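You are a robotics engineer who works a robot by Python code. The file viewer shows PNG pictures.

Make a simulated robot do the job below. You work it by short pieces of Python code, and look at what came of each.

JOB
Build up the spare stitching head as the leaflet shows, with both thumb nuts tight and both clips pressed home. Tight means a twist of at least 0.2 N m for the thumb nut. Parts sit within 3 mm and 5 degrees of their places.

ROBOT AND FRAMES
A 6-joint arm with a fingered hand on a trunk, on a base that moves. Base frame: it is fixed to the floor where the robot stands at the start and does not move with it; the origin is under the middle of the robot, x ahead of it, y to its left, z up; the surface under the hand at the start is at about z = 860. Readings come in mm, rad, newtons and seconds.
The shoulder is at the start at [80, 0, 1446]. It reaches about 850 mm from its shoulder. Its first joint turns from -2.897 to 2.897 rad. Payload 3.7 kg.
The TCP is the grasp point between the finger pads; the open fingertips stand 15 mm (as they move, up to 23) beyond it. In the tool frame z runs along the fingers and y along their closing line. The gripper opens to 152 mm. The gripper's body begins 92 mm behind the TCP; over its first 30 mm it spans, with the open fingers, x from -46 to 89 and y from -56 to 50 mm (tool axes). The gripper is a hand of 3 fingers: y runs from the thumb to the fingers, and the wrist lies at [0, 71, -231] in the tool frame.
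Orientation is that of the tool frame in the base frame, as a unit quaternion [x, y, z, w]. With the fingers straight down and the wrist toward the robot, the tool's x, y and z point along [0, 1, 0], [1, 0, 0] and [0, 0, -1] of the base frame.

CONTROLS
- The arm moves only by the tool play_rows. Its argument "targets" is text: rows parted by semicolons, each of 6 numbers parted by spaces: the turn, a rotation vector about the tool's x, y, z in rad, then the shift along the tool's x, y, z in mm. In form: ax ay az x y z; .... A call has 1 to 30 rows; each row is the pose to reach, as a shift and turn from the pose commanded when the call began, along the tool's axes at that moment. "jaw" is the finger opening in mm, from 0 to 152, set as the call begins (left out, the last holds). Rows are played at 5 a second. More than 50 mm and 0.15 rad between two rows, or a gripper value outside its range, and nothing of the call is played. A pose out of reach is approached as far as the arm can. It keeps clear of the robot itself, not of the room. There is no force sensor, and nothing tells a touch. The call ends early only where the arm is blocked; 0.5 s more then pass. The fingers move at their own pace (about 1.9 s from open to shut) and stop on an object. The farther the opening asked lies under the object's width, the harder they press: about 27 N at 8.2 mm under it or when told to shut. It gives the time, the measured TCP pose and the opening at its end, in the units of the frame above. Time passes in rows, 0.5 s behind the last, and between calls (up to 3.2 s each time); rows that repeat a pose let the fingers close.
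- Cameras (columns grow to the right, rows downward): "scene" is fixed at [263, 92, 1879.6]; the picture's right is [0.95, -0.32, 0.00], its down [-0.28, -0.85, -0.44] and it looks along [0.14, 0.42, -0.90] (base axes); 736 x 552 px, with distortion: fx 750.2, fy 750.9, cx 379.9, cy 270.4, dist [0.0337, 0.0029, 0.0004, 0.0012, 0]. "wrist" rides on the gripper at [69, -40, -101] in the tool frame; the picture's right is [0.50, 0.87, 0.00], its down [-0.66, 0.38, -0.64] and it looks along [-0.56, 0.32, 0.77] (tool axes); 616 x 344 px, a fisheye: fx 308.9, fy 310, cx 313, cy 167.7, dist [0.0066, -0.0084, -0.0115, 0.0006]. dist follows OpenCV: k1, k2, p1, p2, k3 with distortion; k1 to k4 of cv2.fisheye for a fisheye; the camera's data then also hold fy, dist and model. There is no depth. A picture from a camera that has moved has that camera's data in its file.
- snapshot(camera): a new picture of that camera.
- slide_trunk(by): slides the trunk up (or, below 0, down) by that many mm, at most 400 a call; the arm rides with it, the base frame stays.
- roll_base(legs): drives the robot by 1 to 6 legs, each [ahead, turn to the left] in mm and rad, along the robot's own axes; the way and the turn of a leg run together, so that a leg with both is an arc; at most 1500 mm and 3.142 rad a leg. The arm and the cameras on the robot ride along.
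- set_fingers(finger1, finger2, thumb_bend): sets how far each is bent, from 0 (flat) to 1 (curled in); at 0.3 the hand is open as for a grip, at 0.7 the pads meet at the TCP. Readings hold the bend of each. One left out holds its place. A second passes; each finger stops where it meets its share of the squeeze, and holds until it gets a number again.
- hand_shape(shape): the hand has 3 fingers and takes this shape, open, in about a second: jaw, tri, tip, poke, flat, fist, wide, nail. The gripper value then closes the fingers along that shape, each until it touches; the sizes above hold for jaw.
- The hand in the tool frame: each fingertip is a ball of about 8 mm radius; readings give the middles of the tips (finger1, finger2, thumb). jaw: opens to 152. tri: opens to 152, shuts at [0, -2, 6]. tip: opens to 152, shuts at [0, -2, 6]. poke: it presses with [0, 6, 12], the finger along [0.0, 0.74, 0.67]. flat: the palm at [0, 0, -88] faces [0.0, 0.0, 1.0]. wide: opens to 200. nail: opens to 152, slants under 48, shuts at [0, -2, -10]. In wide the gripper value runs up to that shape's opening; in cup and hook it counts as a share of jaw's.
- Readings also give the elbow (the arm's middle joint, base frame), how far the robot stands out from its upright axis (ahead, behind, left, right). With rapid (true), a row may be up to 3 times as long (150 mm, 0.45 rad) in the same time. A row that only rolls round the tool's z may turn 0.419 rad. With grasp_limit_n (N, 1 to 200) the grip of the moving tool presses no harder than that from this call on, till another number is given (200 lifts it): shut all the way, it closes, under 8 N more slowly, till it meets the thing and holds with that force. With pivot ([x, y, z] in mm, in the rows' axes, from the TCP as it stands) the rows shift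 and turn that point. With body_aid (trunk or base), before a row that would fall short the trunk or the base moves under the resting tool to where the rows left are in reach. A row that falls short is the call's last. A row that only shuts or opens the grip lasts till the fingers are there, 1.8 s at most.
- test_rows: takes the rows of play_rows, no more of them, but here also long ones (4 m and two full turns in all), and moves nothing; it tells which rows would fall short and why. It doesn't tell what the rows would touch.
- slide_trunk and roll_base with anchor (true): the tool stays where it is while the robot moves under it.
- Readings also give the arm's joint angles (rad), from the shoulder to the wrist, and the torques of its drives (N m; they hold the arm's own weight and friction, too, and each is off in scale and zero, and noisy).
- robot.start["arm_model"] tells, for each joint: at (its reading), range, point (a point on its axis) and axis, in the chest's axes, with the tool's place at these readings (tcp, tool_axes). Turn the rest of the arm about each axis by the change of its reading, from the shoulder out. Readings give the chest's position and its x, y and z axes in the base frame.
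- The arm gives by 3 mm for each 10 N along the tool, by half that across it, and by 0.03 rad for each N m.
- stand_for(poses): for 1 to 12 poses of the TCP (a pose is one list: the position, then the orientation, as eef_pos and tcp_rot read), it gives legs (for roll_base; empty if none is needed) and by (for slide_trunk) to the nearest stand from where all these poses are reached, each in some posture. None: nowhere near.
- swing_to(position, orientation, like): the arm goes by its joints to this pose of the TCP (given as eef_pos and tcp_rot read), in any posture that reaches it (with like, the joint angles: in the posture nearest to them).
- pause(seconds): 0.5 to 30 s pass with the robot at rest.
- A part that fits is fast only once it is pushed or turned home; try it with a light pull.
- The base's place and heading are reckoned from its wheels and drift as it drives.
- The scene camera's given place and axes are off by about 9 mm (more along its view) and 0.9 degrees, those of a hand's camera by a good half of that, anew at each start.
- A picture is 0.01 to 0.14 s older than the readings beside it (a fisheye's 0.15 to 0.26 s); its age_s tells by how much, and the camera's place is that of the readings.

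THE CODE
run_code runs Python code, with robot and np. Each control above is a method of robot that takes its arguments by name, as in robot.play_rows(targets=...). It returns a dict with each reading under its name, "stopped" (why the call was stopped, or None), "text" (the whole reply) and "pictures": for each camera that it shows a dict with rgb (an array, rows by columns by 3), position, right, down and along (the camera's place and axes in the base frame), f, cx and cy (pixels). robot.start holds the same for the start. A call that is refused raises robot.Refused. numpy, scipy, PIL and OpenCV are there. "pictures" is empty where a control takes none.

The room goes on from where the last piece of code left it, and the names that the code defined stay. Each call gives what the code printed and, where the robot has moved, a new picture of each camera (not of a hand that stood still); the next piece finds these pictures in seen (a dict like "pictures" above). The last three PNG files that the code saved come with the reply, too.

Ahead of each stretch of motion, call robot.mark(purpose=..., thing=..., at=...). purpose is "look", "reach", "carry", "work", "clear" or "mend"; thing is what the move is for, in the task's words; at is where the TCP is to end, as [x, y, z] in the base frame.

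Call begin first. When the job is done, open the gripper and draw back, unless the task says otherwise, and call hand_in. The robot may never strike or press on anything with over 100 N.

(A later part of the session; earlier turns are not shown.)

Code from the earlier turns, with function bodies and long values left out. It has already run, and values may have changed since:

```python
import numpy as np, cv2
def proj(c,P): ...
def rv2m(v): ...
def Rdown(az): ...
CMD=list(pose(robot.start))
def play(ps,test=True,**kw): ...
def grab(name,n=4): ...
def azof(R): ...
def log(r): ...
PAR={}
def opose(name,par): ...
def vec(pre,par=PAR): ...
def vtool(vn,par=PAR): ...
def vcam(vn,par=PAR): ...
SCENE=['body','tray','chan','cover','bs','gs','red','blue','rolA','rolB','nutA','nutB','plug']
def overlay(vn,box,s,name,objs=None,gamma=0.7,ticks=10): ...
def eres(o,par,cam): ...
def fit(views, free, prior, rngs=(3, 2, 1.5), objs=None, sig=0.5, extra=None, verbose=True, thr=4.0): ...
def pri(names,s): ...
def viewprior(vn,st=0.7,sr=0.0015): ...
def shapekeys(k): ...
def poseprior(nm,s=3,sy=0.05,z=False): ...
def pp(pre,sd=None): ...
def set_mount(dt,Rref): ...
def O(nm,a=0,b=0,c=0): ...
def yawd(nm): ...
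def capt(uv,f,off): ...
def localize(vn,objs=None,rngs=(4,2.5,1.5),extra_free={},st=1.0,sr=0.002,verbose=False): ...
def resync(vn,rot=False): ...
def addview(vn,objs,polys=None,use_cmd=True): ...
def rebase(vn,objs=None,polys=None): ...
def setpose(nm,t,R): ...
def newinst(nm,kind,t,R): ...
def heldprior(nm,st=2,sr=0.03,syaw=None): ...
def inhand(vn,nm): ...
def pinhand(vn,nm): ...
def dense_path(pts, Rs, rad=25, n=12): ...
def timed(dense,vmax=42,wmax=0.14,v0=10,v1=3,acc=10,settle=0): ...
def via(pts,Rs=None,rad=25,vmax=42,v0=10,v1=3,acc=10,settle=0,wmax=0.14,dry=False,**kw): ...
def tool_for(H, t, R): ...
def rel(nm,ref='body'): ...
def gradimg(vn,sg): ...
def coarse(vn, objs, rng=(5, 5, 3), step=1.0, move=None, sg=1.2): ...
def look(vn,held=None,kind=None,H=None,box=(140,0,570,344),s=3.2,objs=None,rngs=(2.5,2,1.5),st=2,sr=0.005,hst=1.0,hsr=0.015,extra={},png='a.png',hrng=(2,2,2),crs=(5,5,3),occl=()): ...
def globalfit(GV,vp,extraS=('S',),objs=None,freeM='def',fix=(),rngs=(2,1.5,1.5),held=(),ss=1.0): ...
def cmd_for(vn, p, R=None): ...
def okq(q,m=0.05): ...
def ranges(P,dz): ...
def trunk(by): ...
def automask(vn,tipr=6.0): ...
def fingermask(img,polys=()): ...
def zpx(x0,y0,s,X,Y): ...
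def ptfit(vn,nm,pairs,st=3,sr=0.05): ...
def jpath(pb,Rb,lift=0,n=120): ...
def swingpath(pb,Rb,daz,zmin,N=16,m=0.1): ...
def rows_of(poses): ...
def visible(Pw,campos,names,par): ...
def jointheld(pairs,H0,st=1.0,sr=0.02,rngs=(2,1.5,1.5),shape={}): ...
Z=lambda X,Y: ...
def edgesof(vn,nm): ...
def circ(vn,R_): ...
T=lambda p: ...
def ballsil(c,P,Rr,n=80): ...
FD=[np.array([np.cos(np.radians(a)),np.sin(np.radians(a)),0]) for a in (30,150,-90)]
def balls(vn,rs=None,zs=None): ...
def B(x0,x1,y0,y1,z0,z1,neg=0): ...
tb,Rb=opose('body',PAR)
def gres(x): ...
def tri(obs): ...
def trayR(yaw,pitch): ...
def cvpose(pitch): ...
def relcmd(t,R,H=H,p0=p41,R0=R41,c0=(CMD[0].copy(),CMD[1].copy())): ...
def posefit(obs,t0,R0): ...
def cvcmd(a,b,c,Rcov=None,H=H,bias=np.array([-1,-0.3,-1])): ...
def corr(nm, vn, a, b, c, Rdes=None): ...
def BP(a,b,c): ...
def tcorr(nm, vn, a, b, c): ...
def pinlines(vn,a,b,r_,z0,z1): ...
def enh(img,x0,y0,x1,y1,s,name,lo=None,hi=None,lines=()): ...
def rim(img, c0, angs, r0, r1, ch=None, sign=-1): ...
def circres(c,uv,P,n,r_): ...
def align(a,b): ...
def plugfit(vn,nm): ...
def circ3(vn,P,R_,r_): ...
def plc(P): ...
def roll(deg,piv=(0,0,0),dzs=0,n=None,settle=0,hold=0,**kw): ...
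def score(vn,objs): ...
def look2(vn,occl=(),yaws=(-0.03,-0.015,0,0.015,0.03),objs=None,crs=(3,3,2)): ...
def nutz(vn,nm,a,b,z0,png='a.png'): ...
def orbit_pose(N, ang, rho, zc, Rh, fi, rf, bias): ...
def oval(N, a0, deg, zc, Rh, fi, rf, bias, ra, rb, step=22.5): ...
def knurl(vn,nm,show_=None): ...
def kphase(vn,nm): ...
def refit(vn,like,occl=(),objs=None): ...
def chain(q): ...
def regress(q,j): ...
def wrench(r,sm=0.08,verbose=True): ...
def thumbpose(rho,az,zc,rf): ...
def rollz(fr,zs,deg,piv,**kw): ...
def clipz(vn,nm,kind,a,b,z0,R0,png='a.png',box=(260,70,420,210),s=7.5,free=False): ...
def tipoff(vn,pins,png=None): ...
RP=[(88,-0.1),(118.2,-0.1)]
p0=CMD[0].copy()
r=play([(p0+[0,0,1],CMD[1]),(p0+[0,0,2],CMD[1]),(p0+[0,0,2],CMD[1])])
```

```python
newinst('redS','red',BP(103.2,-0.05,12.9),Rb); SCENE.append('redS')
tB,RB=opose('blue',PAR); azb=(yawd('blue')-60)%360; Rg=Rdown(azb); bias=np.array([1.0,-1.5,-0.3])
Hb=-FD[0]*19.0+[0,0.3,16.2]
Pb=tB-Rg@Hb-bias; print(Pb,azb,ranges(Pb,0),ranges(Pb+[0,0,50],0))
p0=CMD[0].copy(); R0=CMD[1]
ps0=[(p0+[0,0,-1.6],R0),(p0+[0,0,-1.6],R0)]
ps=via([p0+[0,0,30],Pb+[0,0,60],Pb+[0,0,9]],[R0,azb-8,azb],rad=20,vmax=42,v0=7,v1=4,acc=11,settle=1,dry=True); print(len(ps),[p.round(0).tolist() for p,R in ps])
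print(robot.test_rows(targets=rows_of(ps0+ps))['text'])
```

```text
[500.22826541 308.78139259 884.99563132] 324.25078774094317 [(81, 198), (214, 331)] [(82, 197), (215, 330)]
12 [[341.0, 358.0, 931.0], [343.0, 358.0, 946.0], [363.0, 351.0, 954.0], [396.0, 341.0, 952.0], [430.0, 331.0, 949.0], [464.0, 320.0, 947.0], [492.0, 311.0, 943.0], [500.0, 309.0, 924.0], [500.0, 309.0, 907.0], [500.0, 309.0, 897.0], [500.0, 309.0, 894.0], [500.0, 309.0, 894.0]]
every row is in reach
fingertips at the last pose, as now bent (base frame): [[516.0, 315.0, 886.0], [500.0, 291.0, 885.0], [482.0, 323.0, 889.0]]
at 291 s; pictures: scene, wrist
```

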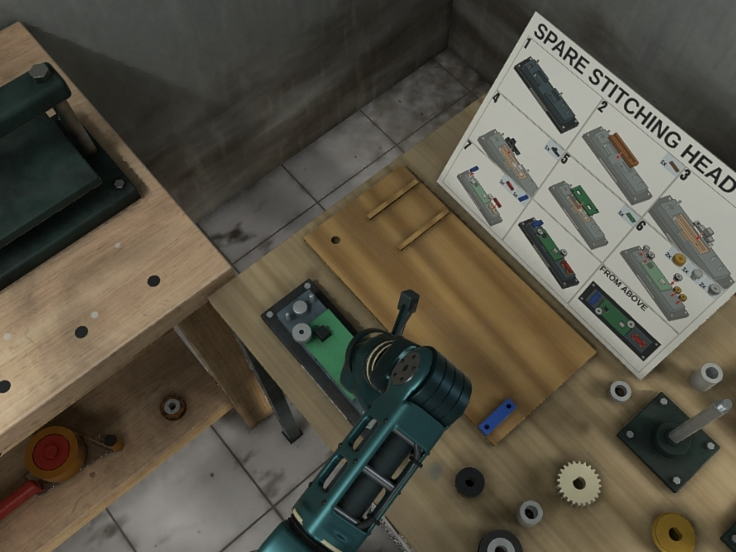

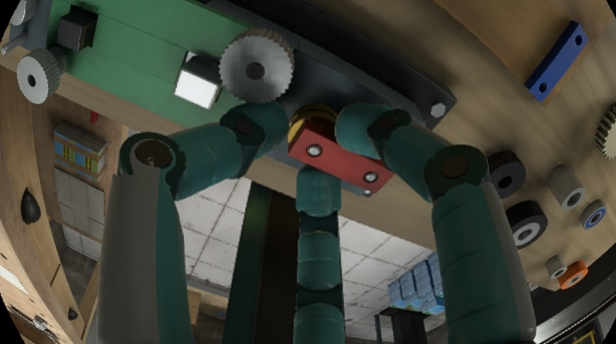

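```python
robot.mark(purpose='clear',thing='red clip',at=[float(x) for x in p0+[0,0,30]])
r=play([(p0+[0,0,-2.0],R0)]*3,jaw=31,grasp_limit_n=10); wrench(r)
grab('v130'); clipz('v130','r130','red',103.2,-0.05,13.0,Rb,png='b.png'); tipoff('v130',RP)
assert abs(O('r130')[2]-tb[2]-13.05)<0.25 and r['finger_gap']>27
robot.mark(purpose='reach',thing='blue clip',at=[float(x) for x in Pb])
r=via([p0+[0,0,30],Pb+[0,0,60],Pb+[0,0,9]],[R0,azb-8,azb],rad=20,vmax=42,v0=7,v1=4,acc=11,settle=1)
grab('v131'); look('v131',box=(180,40,480,260),s=4); Hb0=pinhand('v131','blue'); print(Hb)
```

```text
t 292.4 stop None cam-tcp [341.96 358.77 923.13] az -67.42 err [ 1.01  0.49 -0.01] rot [-0.001  -0.0007  0.0012] read [341.4, 357.6, 922.7] 
 gap 32.8 bend [0.61, 0.61, 0.59] tips [[21.1, 12.0, 7.7], [-21.3, 12.1, 8.7], [0.0, -30.3, 5.9]] 
 q [0.272, 0.077, 0.0, 1.702, 0.681, -1.607, 1.85] tq [-0.22, 8.85, -0.43, 2.83, 0.48, 0.39, -0.17] chest z 1471.7
  F [-0.   0.2 -0.9] +- [0.6 0.5 1.3] Mz -0.02 +- 0.06 res [ 0.02 -0.62 -0.19  0.   -0.02  0.02]
v130 tcp [341.66 357.36 922.69] az -67.58 seen-cmd [ 0.7149 -0.9227 -0.4495 -0.0007  0.0039 -0.0016] score 754
r130 in body [103.21  -0.05  13.01] deg [-0.56  0.03 -0.05]
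  in hand [-0.83 12.5  13.  ]
v130 (88, -0.1) tip-hole px [-0.33  0.78] area 186 px per mm up [-0.01  1.44]
v130 (118.2, -0.1) tip-hole px [-0.33  0.54] area 141 px per mm up [0.29 1.47]
t 295.2 stop None cam-tcp [502.25 309.51 893.91] az -35.89 err [ 2.02  0.73 -0.09] rot [-0.0002 -0.0006 -0.0025] read [502.5, 308.1, 895.7] 
 gap 29.7 bend [0.61, 0.62, 0.62] tips [[21.1, 12.0, 7.7], [-20.7, 12.8, 7.7], [0.5, -23.9, 6.3]] 
 q [0.536, 0.682, 0.0, 0.616, 0.559, -1.724, 0.915] tq [0.13, 17.39, -0.46, 1.76, 0.38, -0.09, -0.19] chest z 1471.8
v131 tcp [501.87 308.01 894.04] az -35.98 seen-cmd [ 1.6432 -0.775   0.0424  0.0018 -0.0007 -0.0039] coarse [ 2. -1.  0.]
blue in hand [-17.5   -9.22  25.51] rot deg [-0.06 -0.1  29.77]
[-16.45448267  -9.2         16.2       ]
at 295 s; pictures: scene, wrist, b.png, a.png
```

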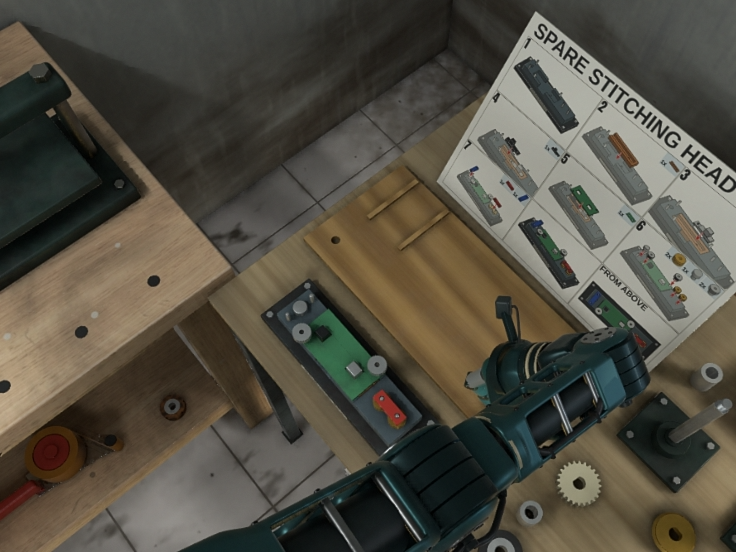

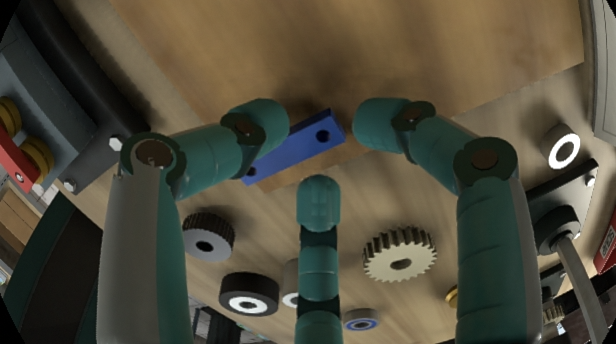

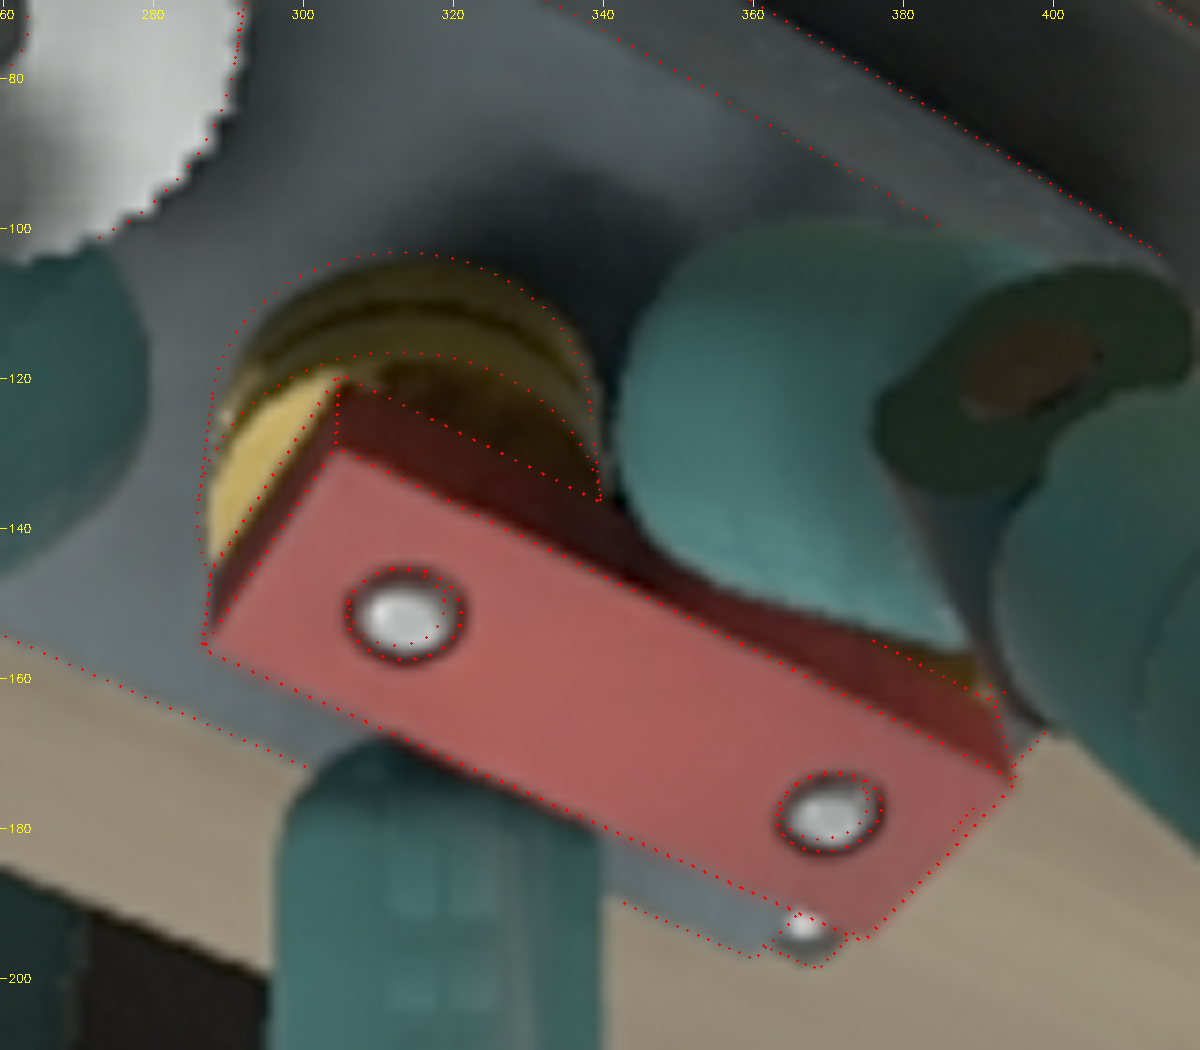

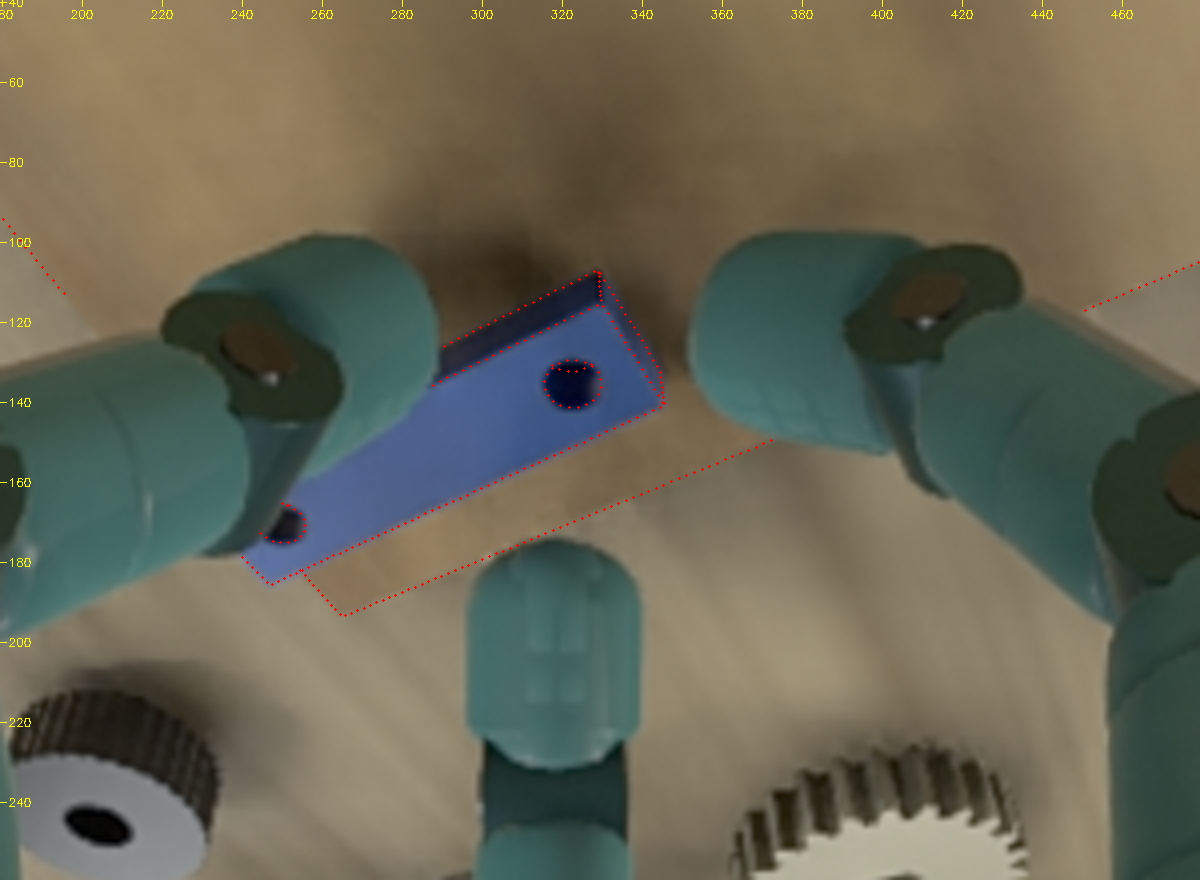

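```python
d=CMD[1]@np.array([-1.0,0,9.2]); p0=CMD[0].copy(); p1=p0+d; R1=CMD[1]
r=play([(p0+d*[0.9,0.9,0.5],R1),(p0+d*[1,1,0.88],R1),(p1,R1)]); w=wrench(r); assert w[2]>-7
r=play([(p1,R1)],jaw=0,grasp_limit_n=5); wrench(r)
SCENE.remove('blue'); assert 12<r['finger_gap']<21
Rp=Rdown(323.0)
robot.mark(purpose='carry',thing='blue clip',at=[float(x) for x in BP(-87.3,0,12.9)-Rp@Hb])
r=play([(p1+[0,0,h],R1) for h in (4,12,20)]); wrench(r)
grab('v132'); H=look('v132','b132','blue',(Hb+[0,0,0.3],Hb0[1]),box=(210,70,400,230),s=6,hst=1.5,hsr=0.05,hrng=(3,3,2)); rel('b132','tray')
```

```text
t 296.3 stop None cam-tcp [501.07 309.05 886.47] az -35.92 err [1.43 1.08 1.67] rot [ 0.0002 -0.0022 -0.0029] read [500.1, 307.1, 887.0] 
 gap 29.8 bend [0.62, 0.62, 0.62] tips [[21.1, 12.0, 7.7], [-20.7, 12.8, 7.7], [0.5, -23.9, 6.3]] 
 q [0.536, 0.707, 0.0, 0.529, 0.553, -1.672, 0.88] tq [-0.73, 16.12, -0.36, 1.4, 0.38, -0.19, -0.15] chest z 1471.8
  F [-0.3  0.8 -1.7] +- [0.5 0.4 1.1] Mz 0.00 +- 0.06 res [-0.49 -1.06 -0.51 -0.03 -0.08  0.04]
t 297.6 stop None cam-tcp [500.76 309.12 886.2 ] az -35.91 err [1.12 1.15 1.4 ] rot [-0.0001 -0.001  -0.0028] read [499.8, 307.2, 886.7] 
 gap 15.8 bend [0.66, 0.66, 0.66] tips [[14.0, 8.1, 5.5], [-14.7, 7.6, 6.0], [0.7, -15.4, 5.8]] 
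 q [0.536, 0.707, 0.0, 0.529, 0.553, -1.672, 0.881] tq [-0.05, 17.19, -0.46, 1.25, 0.35, -0.02, -0.22] chest z 1471.7
  F [ 0.1 -0.1 -1.3] +- [0.5 0.4 1.1] Mz 0.01 +- 0.06 res [ 0.19  0.   -0.66 -0.06  0.09 -0.03]
t 298.7 stop None cam-tcp [500.56 308.36 903.25] az -35.88 err [ 0.92  0.39 -1.55] rot [ 0.0004 -0.0025 -0.0022] read [499.0, 307.2, 905.2] 
 gap 16.1 bend [0.66, 0.65, 0.66] tips [[14.0, 8.1, 5.5], [-14.7, 7.6, 6.0], [0.7, -15.4, 5.8]] 
 q [0.538, 0.644, 0.0, 0.733, 0.565, -1.792, 0.955] tq [-0.09, 17.47, -0.53, 1.86, 0.4, -0.03, -0.25] chest z 1471.7
  F [ 0.2 -0.3 -0.1] +- [0.5 0.4 1.1] Mz 0.05 +- 0.06 res [ 0.15  0.71 -0.42 -0.02  0.05 -0.06]
v132 tcp [501.4  306.97 903.79] az -36.04 seen-cmd [ 1.7579 -1.0044 -1.0067  0.0012  0.0001 -0.005 ] coarse [ 2. -1. -1.]
b132 in hand [-17.44  -9.26  16.84] rot deg [ 0.36 -0.15 30.26]
b132 in tray [183.98 -72.58  18.44] deg [ 0.12  0.46 90.65]
at 299 s; pictures: scene, wrist, a.png
```

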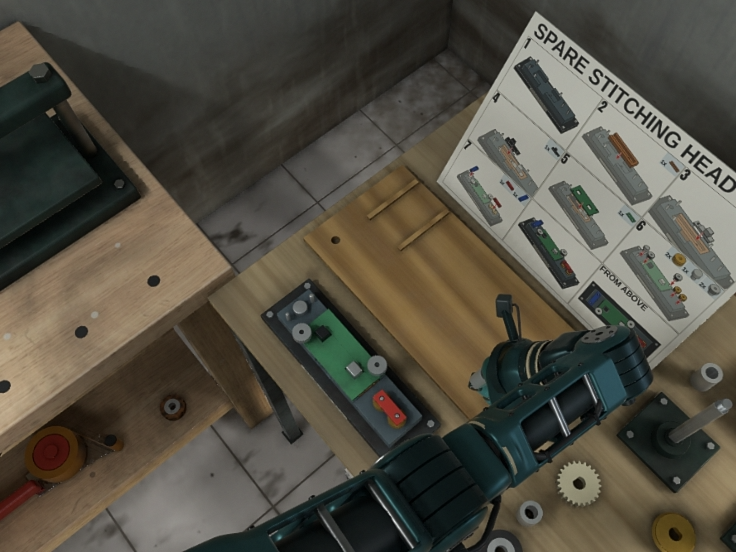

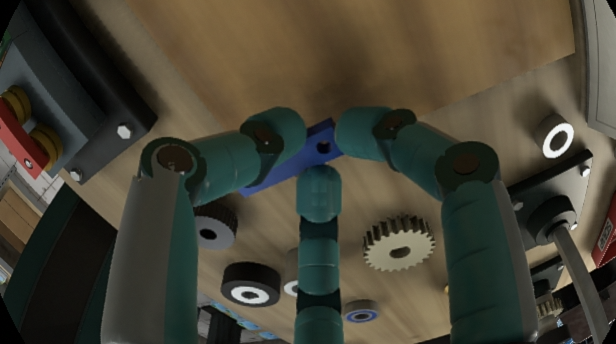

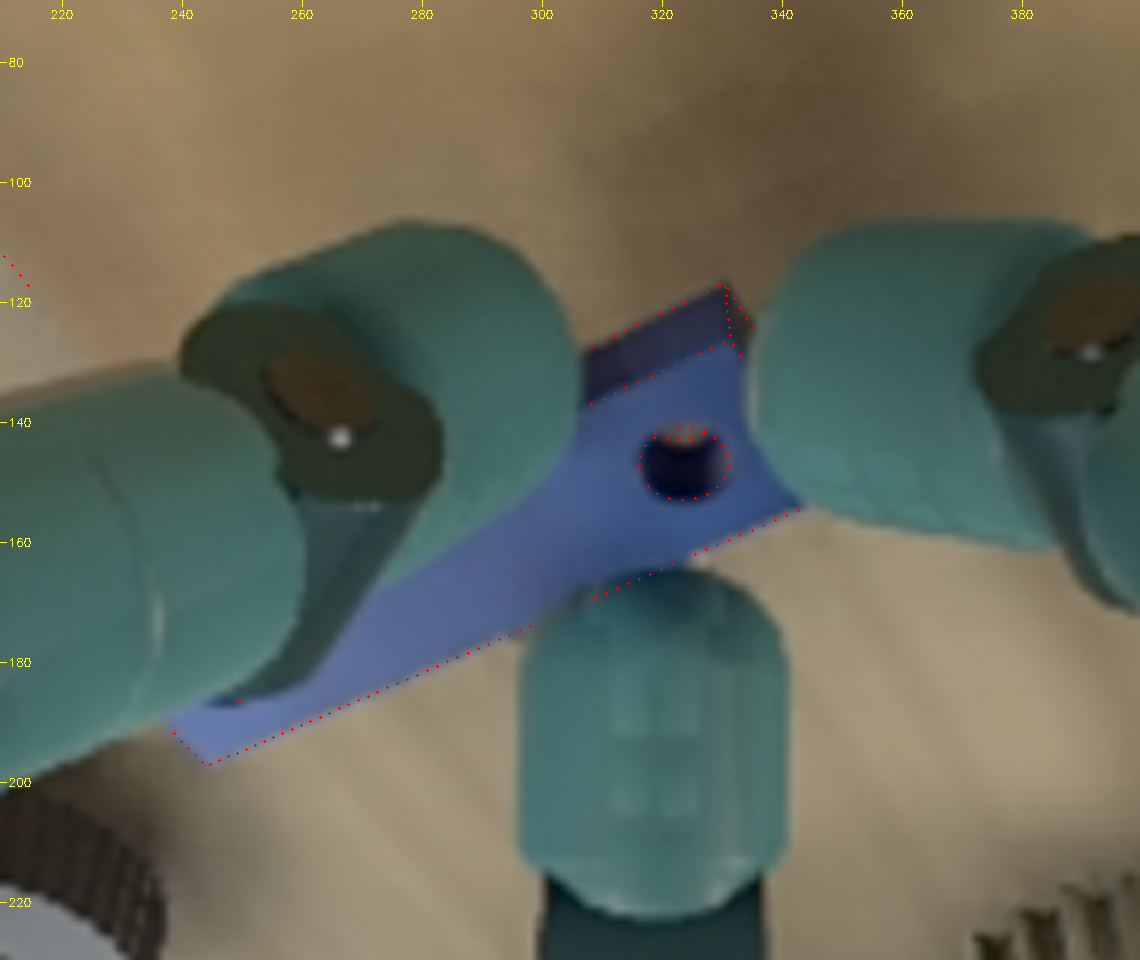

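```python
RbB=Rb@rv2m([0,0,np.pi/2])
p1,R1=tool_for(H,BP(-87.3,0,25.5),RbB); R1=Rdown(azof(R1)); p1=BP(-87.3,0,25.5)-R1@H[0]-np.array([-0.2,-0.5,-0.4]); print(p1,azof(R1))
ps=via([np.r_[CMD[0][:2],p1[2]+16],p1+[0,0,16],p1],[CMD[1],R1,R1],rad=18,vmax=36,v0=8,v1=3,acc=8,settle=1,dry=True); print(len(ps),[p.round(0).tolist() for p,R in ps])
r=play(ps); wrench(r)
grab('v133'); H=look('v133','b133','blue',H,box=(200,50,420,230),s=5.5,hst=1.0,hsr=0.03,hrng=(2,2,2)); rel('b133')
```

```text
[289.2073359  529.77885161 939.40840315] -36.725320513453816
16 [[500.0, 308.0, 913.0], [500.0, 308.0, 929.0], [496.0, 312.0, 951.0], [475.0, 334.0, 955.0], [450.0, 360.0, 955.0], [425.0, 386.0, 955.0], [400.0, 413.0, 955.0], [376.0, 439.0, 955.0], [351.0, 465.0, 955.0], [330.0, 487.0, 955.0], [312.0, 506.0, 955.0], [298.0, 520.0, 955.0], [290.0, 529.0, 951.0], [289.0, 530.0, 942.0], [289.0, 530.0, 939.0], [289.0, 530.0, 939.0]]
t 302.4 stop None cam-tcp [292.07 529.83 938.07] az -36.51 err [ 2.86  0.05 -1.34] rot [-0.0038 -0.0034  0.0037] read [289.1, 529.9, 938.8] 
 gap 17.4 bend [0.66, 0.66, 0.66] tips [[14.0, 8.1, 5.5], [-13.7, 7.6, 5.0], [0.7, -15.4, 5.8]] 
 q [-0.127, 0.469, 0.0, 1.182, 0.693, -1.6, 1.662] tq [-0.17, 14.65, -0.51, 3.07, 0.49, 0.24, -0.16] chest z 1471.7
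  F [-0.3 -0.1 -0. ] +- [0.5 0.5 1.1] Mz -0.01 +- 0.06 res [ 0.07 -0.59  0.1  -0.   -0.06  0.03]
v133 tcp [289.16 530.02 937.77] az -36.46 seen-cmd [-0.0491  0.2362 -1.6353 -0.0033 -0.0008  0.0047] coarse [ 0.  1. -1.]
b133 in hand [-17.24  -9.57  15.97] rot deg [-1.28 -1.38 30.91]
b133 in body [-88.14   0.43  25.15] deg [-2.18 -0.6  89.61]
at 302 s; pictures: scene, wrist, a.png
```

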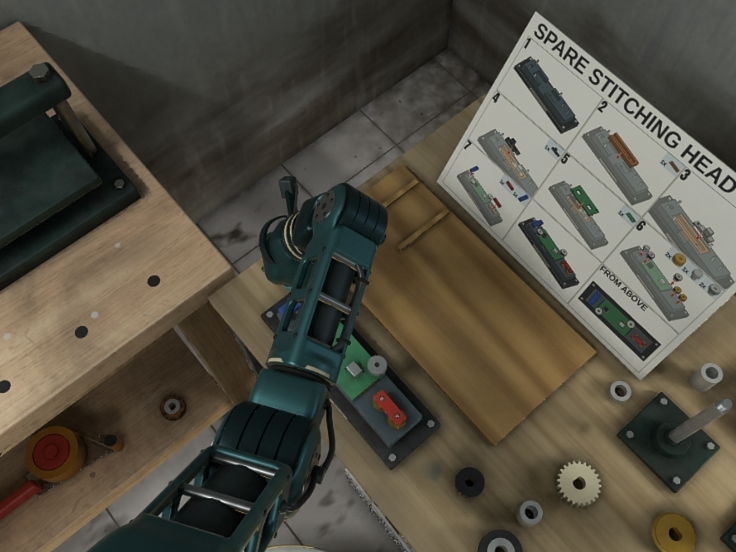

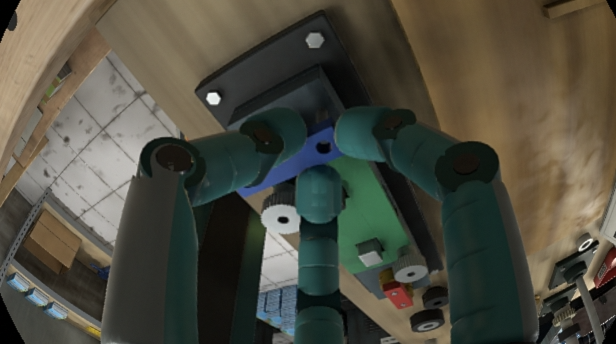

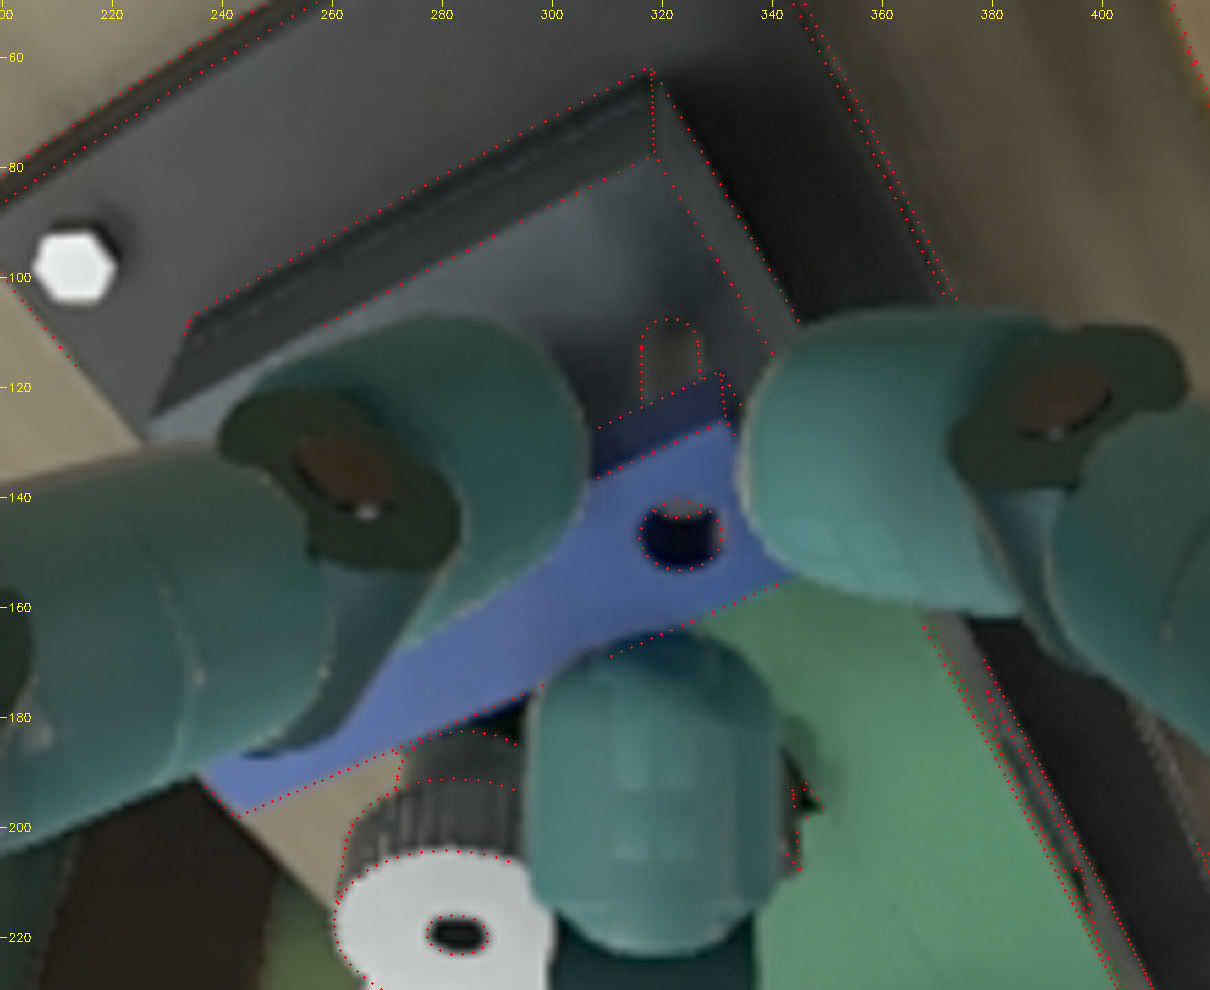

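```python
def heldfit(vn,nm,Ht,HR,sz=0.15,st=0.004):
    p,R=vtool(vn); setpose(nm,p+R@Ht,R@HR)
    pr={**pri(['@%s.x'%nm,'@%s.y'%nm],1.0),**pri(['@%s.z'%nm],sz),**pri(['@%s.yaw'%nm],0.02),**pri(['@%s.rx'%nm,'@%s.ry'%nm],st)}
    fit([vn],list(pr),pr,rngs=(2,1.5,1.5),objs=[nm],verbose=False); pinhand(vn,nm); rel(nm)
    print('  holes',[(Rb.T@(O(nm,s*21.1)-tb)).round(2) for s in (1,-1)])
H132=inhand('v132','b132'); HR=Hb0[1]
heldfit('v133','b133',H132[0]*[1,1,0]+[0,0,16.7],HR)
overlay('v133',(220,90,360,210),8,'a.png',ticks=20); print(PAR['body.ha'],PAR['body.lb'])
```

```text
b133 in hand [-17.44  -9.3   16.61] rot deg [-0.19 -0.21 30.04]
b133 in body [-87.81   0.4   24.51] deg [-0.48 -0.19 90.49]
  holes [array([-87.99,  21.5 ,  24.44]), array([-87.63, -20.7 ,  24.58])]
-87.30031841947337 20.92282287727439
at 302 s; pictures: a.png
```

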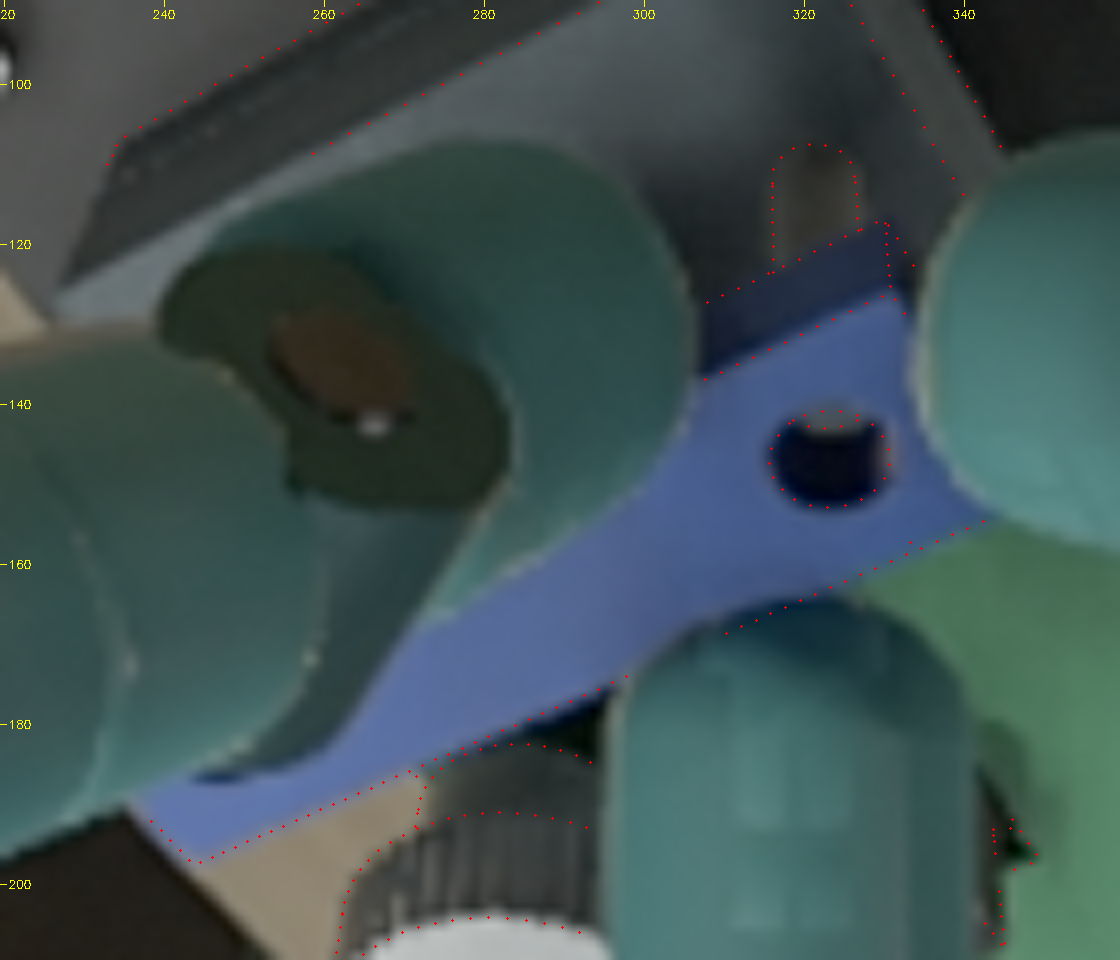

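```python
p0=CMD[0].copy(); R1=CMD[1]; p1=p0+Rb@np.array([0.65,-0.4,-2.9])
r=play([(p0+(p1-p0)*[1.1,1.1,0.55],R1),(p1,R1),(p1,R1)]); wrench(r)
grab('v134'); H_=look('v134','b134','blue',H,png=None,hst=0.6,hsr=0.02,hrng=(1,1,1)); rel('b134')
heldfit('v134','b134',H132[0]*[1,1,0]+[0,0,16.5],HR,st=0.01); overlay('v134',(220,90,360,210),8,'a.png',ticks=20)
```

```text
t 303.5 stop None cam-tcp [291.05 529.03 936.94] az -36.44 err [1.95 0.01 0.43] rot [-0.0047 -0.0041  0.005 ] read [290.0, 528.7, 936.4] 
 gap 16.6 bend [0.66, 0.66, 0.66] tips [[14.0, 8.1, 5.5], [-15.1, 7.8, 6.4], [0.7, -15.4, 5.8]] 
 q [-0.127, 0.466, 0.0, 1.18, 0.693, -1.597, 1.656] tq [-0.27, 15.42, -0.36, 2.72, 0.48, 0.26, -0.18] chest z 1471.7
  F [-0.1 -0.  -0.1] +- [0.5 0.5 1.1] Mz 0.00 +- 0.06 res [-0.03  0.23 -0.24 -0.01 -0.04  0.01]
v134 tcp [288.95 528.83 935.52] az -36.45 seen-cmd [-0.1443 -0.1897 -0.984  -0.0036 -0.001   0.0048] coarse [ 0.  0. -1.]
b134 in hand [-17.06  -9.69  15.46] rot deg [-1.52 -1.99 31.4 ]
b134 in body [-87.32  -0.12  23.4 ] deg [-2.9  -0.52 89.11]
b134 in hand [-17.29  -9.1   16.45] rot deg [-0.87  0.03 29.9 ]
b134 in body [-86.7   -0.02  22.42] deg [-0.63 -1.   90.63]
  holes [array([-86.94,  21.08,  22.5 ]), array([-86.47, -21.12,  22.34])]
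at 303 s; pictures: scene, wrist, a.png
```

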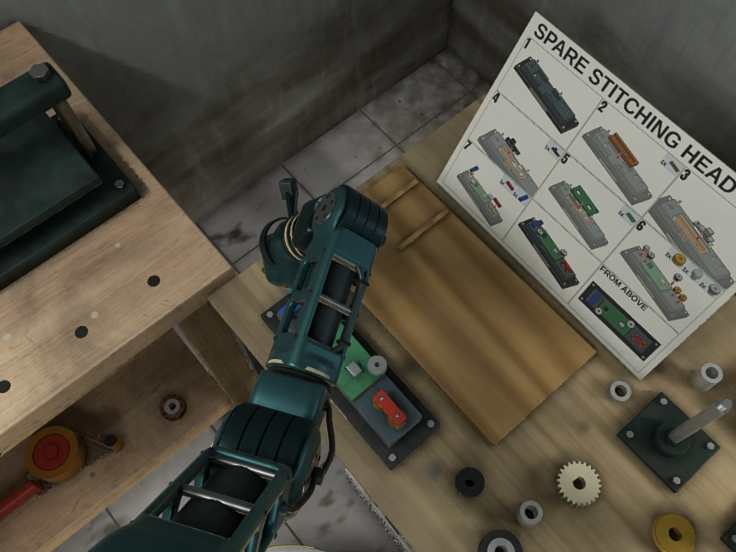

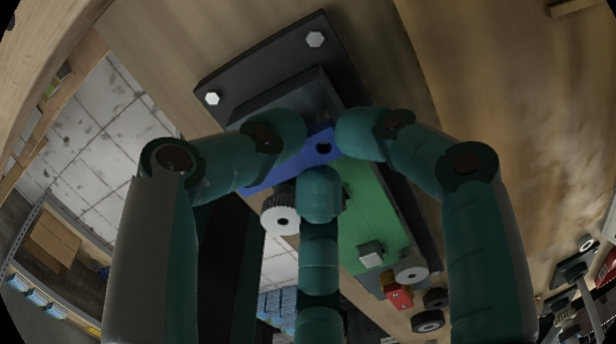

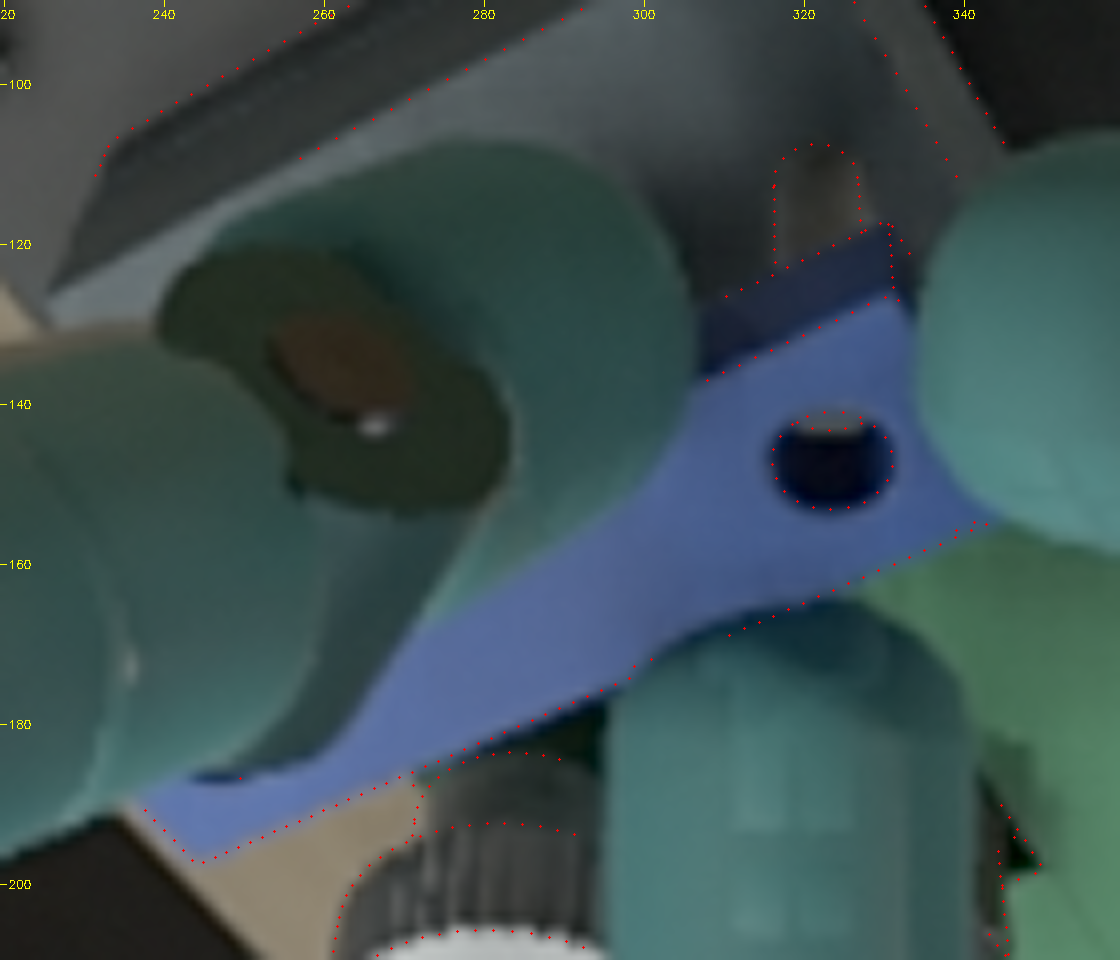

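```python
p0=CMD[0]+Rb@np.array([-0.2,0,0]); R1=CMD[1]
r=play([(p0+[0,0,-h],R1) for h in (1.5,3.2,4.8,4.8)]); wrench(r)
grab('v135'); H_=look('v135','b135','blue',H,png=None,hst=0.8,hsr=0.03,hrng=(1,1,1)); rel('b135')
overlay('v135',(220,90,360,210),8,'a.png',ticks=20)
```

```text
t 304.8 stop None cam-tcp [291.72 528.71 930.77] az -36.39 err [ 2.71 -0.5  -0.94] rot [-0.0048 -0.0023  0.0059] read [289.4, 527.9, 930.3] 
 gap 17.0 bend [0.66, 0.66, 0.66] tips [[14.0, 8.1, 5.5], [-14.5, 8.5, 5.9], [0.7, -15.4, 5.8]] 
 q [-0.127, 0.468, 0.0, 1.159, 0.693, -1.581, 1.644] tq [-0.14, 15.0, -0.46, 2.93, 0.49, 0.29, -0.2] chest z 1471.7
  F [ 0.  -0.  -0.2] +- [0.5 0.5 1.1] Mz 0.00 +- 0.06 res [ 0.1  -0.2  -0.02 -0.01 -0.   -0.01]
v135 tcp [288.89 528.93 930.74] az -36.42 seen-cmd [-0.1297 -0.2774 -0.9728 -0.0033 -0.0014  0.0053] coarse [ 0.  0. -1.]
b135 in hand [-16.96  -9.29  16.47] rot deg [-1.67  0.73 30.18]
b135 in body [-87.14   0.15  17.6 ] deg [-0.38 -2.15 90.37]
at 305 s; pictures: scene, wrist, a.png
```

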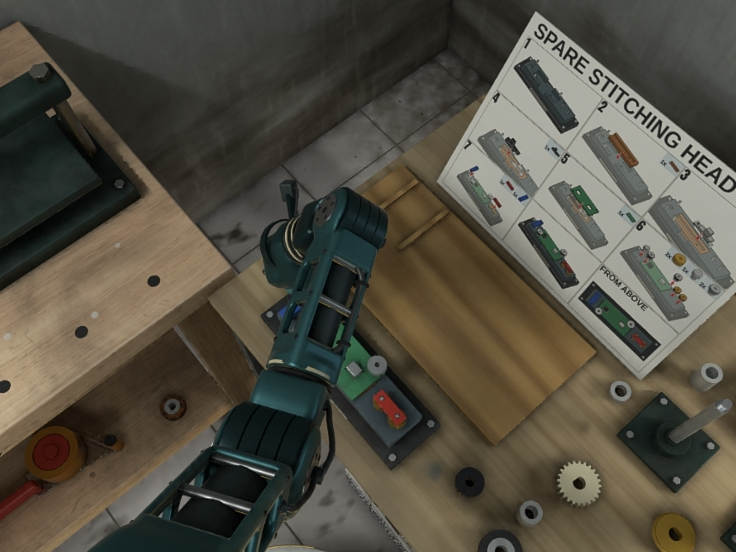

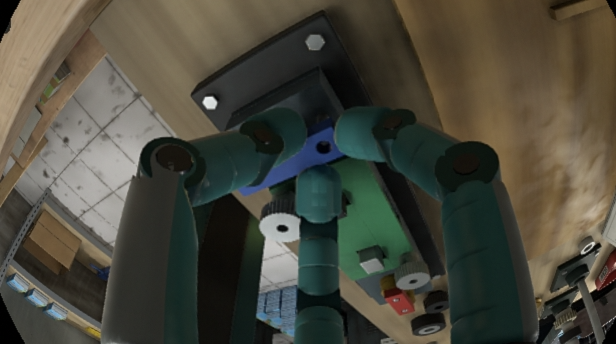

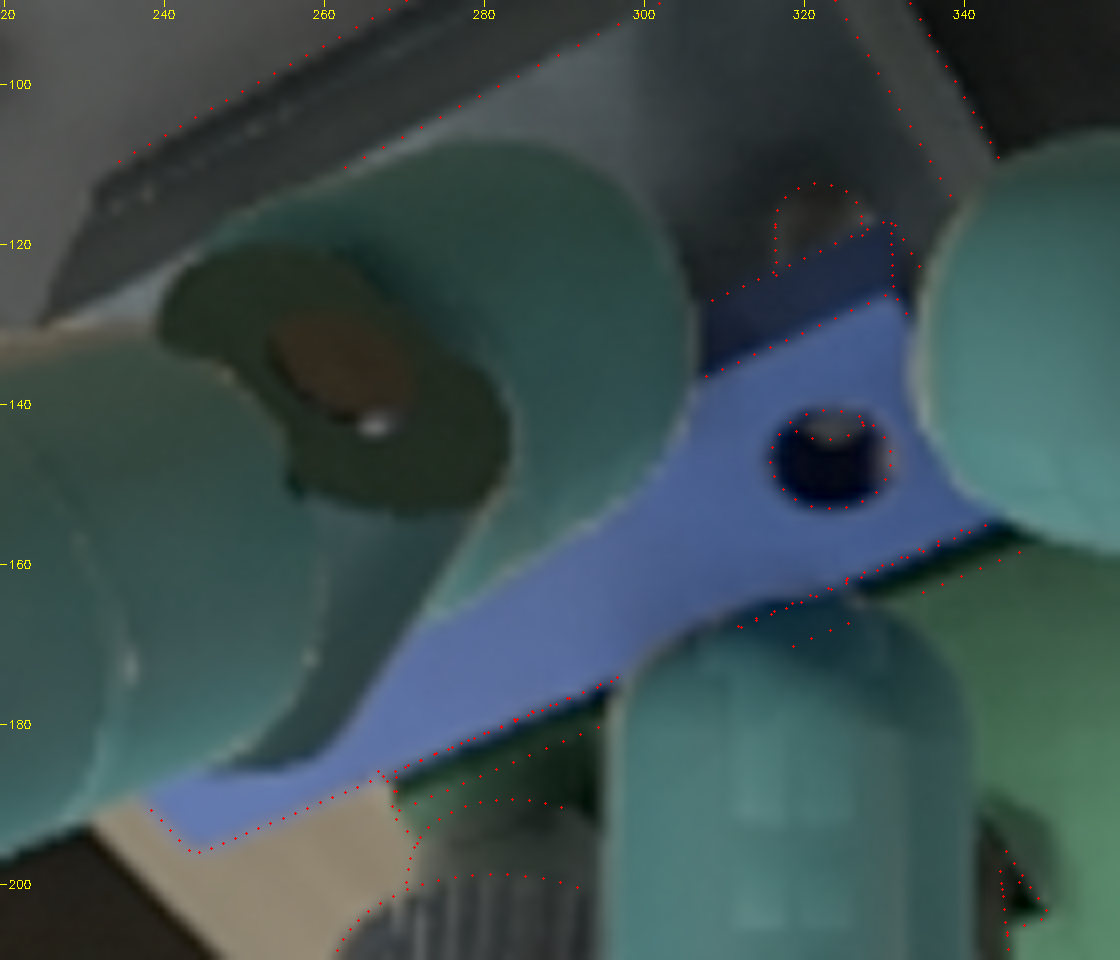

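```python
from scipy.optimize import least_squares
c=vcam('v125'); p,R=vtool('v125')
for fi,uv,sg in [(0,(369.5,132),None),(2,(288,145),None)]:
    e=FD[fi]; t_=np.cross([0,0,1.],e); t_*=np.sign(t_@np.array([69,-40,0]))
    s=least_squares(lambda x:proj(c,(p+R@(e*x[0]+t_*10+[0,0,x[1]]))[None])[0]-uv,[25,-15]); print(fi,'hinge radius, tool z',s.x.round(1))
```

```text
0 hinge radius, tool z [ 25.  -10.4]
2 hinge radius, tool z [ 19.  -14.5]
at 305 s; pictures: none, as the robot has not moved
```

```python
p0=CMD[0].copy(); R1=CMD[1]
r=play([(p0+[0,0,-h],R1) for h in (2.2,4.2,5.4)]); w=wrench(r); assert w[2]>-9
bias=np.array([-0.15,-0.3,-0.9]); Pc=BP(-87.3,0,20.6+16)-bias; Rp=Rdown(323.0)
robot.mark(purpose='work',thing='blue clip (press home)',at=[float(x) for x in Pc-[0,0,3]])
p0=CMD[0].copy()
r=play([(p0,R1),(p0+[0,0,3],R1),(p0+[0,0,10],R1),(p0+(Pc-p0)*[0.4,0.4,0]+[0,0,15],Rp)],jaw=29,grasp_limit_n=12); wrench(r)
BPN=[(-87.3,21),(-87.3,-21)]
grab('v136'); clipz('v136','b136','blue',-87.3,0,13,RbB,box=(220,70,380,210)); tipoff('v136',BPN)
```

```text
t 305.9 stop None cam-tcp [290.46 529.24 925.83] az -36.40 err [ 1.45  0.04 -0.48] rot [-0.0045 -0.0038  0.0057] read [290.1, 527.9, 925.1] 
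 gap 16.9 bend [0.66, 0.66, 0.66] tips [[14.0, 8.1, 5.5], [-14.8, 8.4, 5.7], [0.7, -15.4, 5.8]] 
 q [-0.127, 0.473, 0.0, 1.127, 0.693, -1.562, 1.628] tq [-0.65, 15.88, -0.32, 3.26, 0.56, 0.55, -0.37] chest z 1471.8
  F [ 1.3  0.7 -0.5] +- [0.5 0.5 1.1] Mz 0.07 +- 0.06 res [-0.41  0.61  0.32  0.06  0.27 -0.18]
t 308.0 stop None cam-tcp [283.59 526.6  941.73] az -36.87 err [1.66 0.62 0.42] rot [-0.0047 -0.0045  0.0023] read [283.2, 524.9, 940.6] 
 gap 29.5 bend [0.62, 0.63, 0.62] tips [[20.2, 10.7, 5.7], [-19.1, 11.2, 6.2], [0.5, -23.3, 5.5]] 
 q [-0.138, 0.442, 0.0, 1.237, 0.693, -1.611, 1.693] tq [-0.68, 15.47, -0.44, 2.82, 0.51, 0.22, -0.12] chest z 1471.8
  F [-0.5  0.1  0.4] +- [0.5 0.5 1.1] Mz -0.02 +- 0.06 res [-0.44  0.58 -0.17  0.02 -0.1   0.07]
v136 tcp [282.14 526.57 940.33] az -36.89 seen-cmd [ 0.2106  0.5907 -0.9762 -0.0006 -0.0033  0.002 ] score 585
b136 in body [-87.29   0.02  11.75] deg [-0.59 -0.4  90.23]
  in hand [-11.21  -5.42  31.88]
v136 (-87.3, 21) tip-hole px [-0.89  2.08] area 152 px per mm up [0.13 1.15]
v136 (-87.3, -21) tip-hole px [-0.81  0.27] area 339 px per mm up [-0.25  1.23]
at 308 s; pictures: scene, wrist, a.png
```

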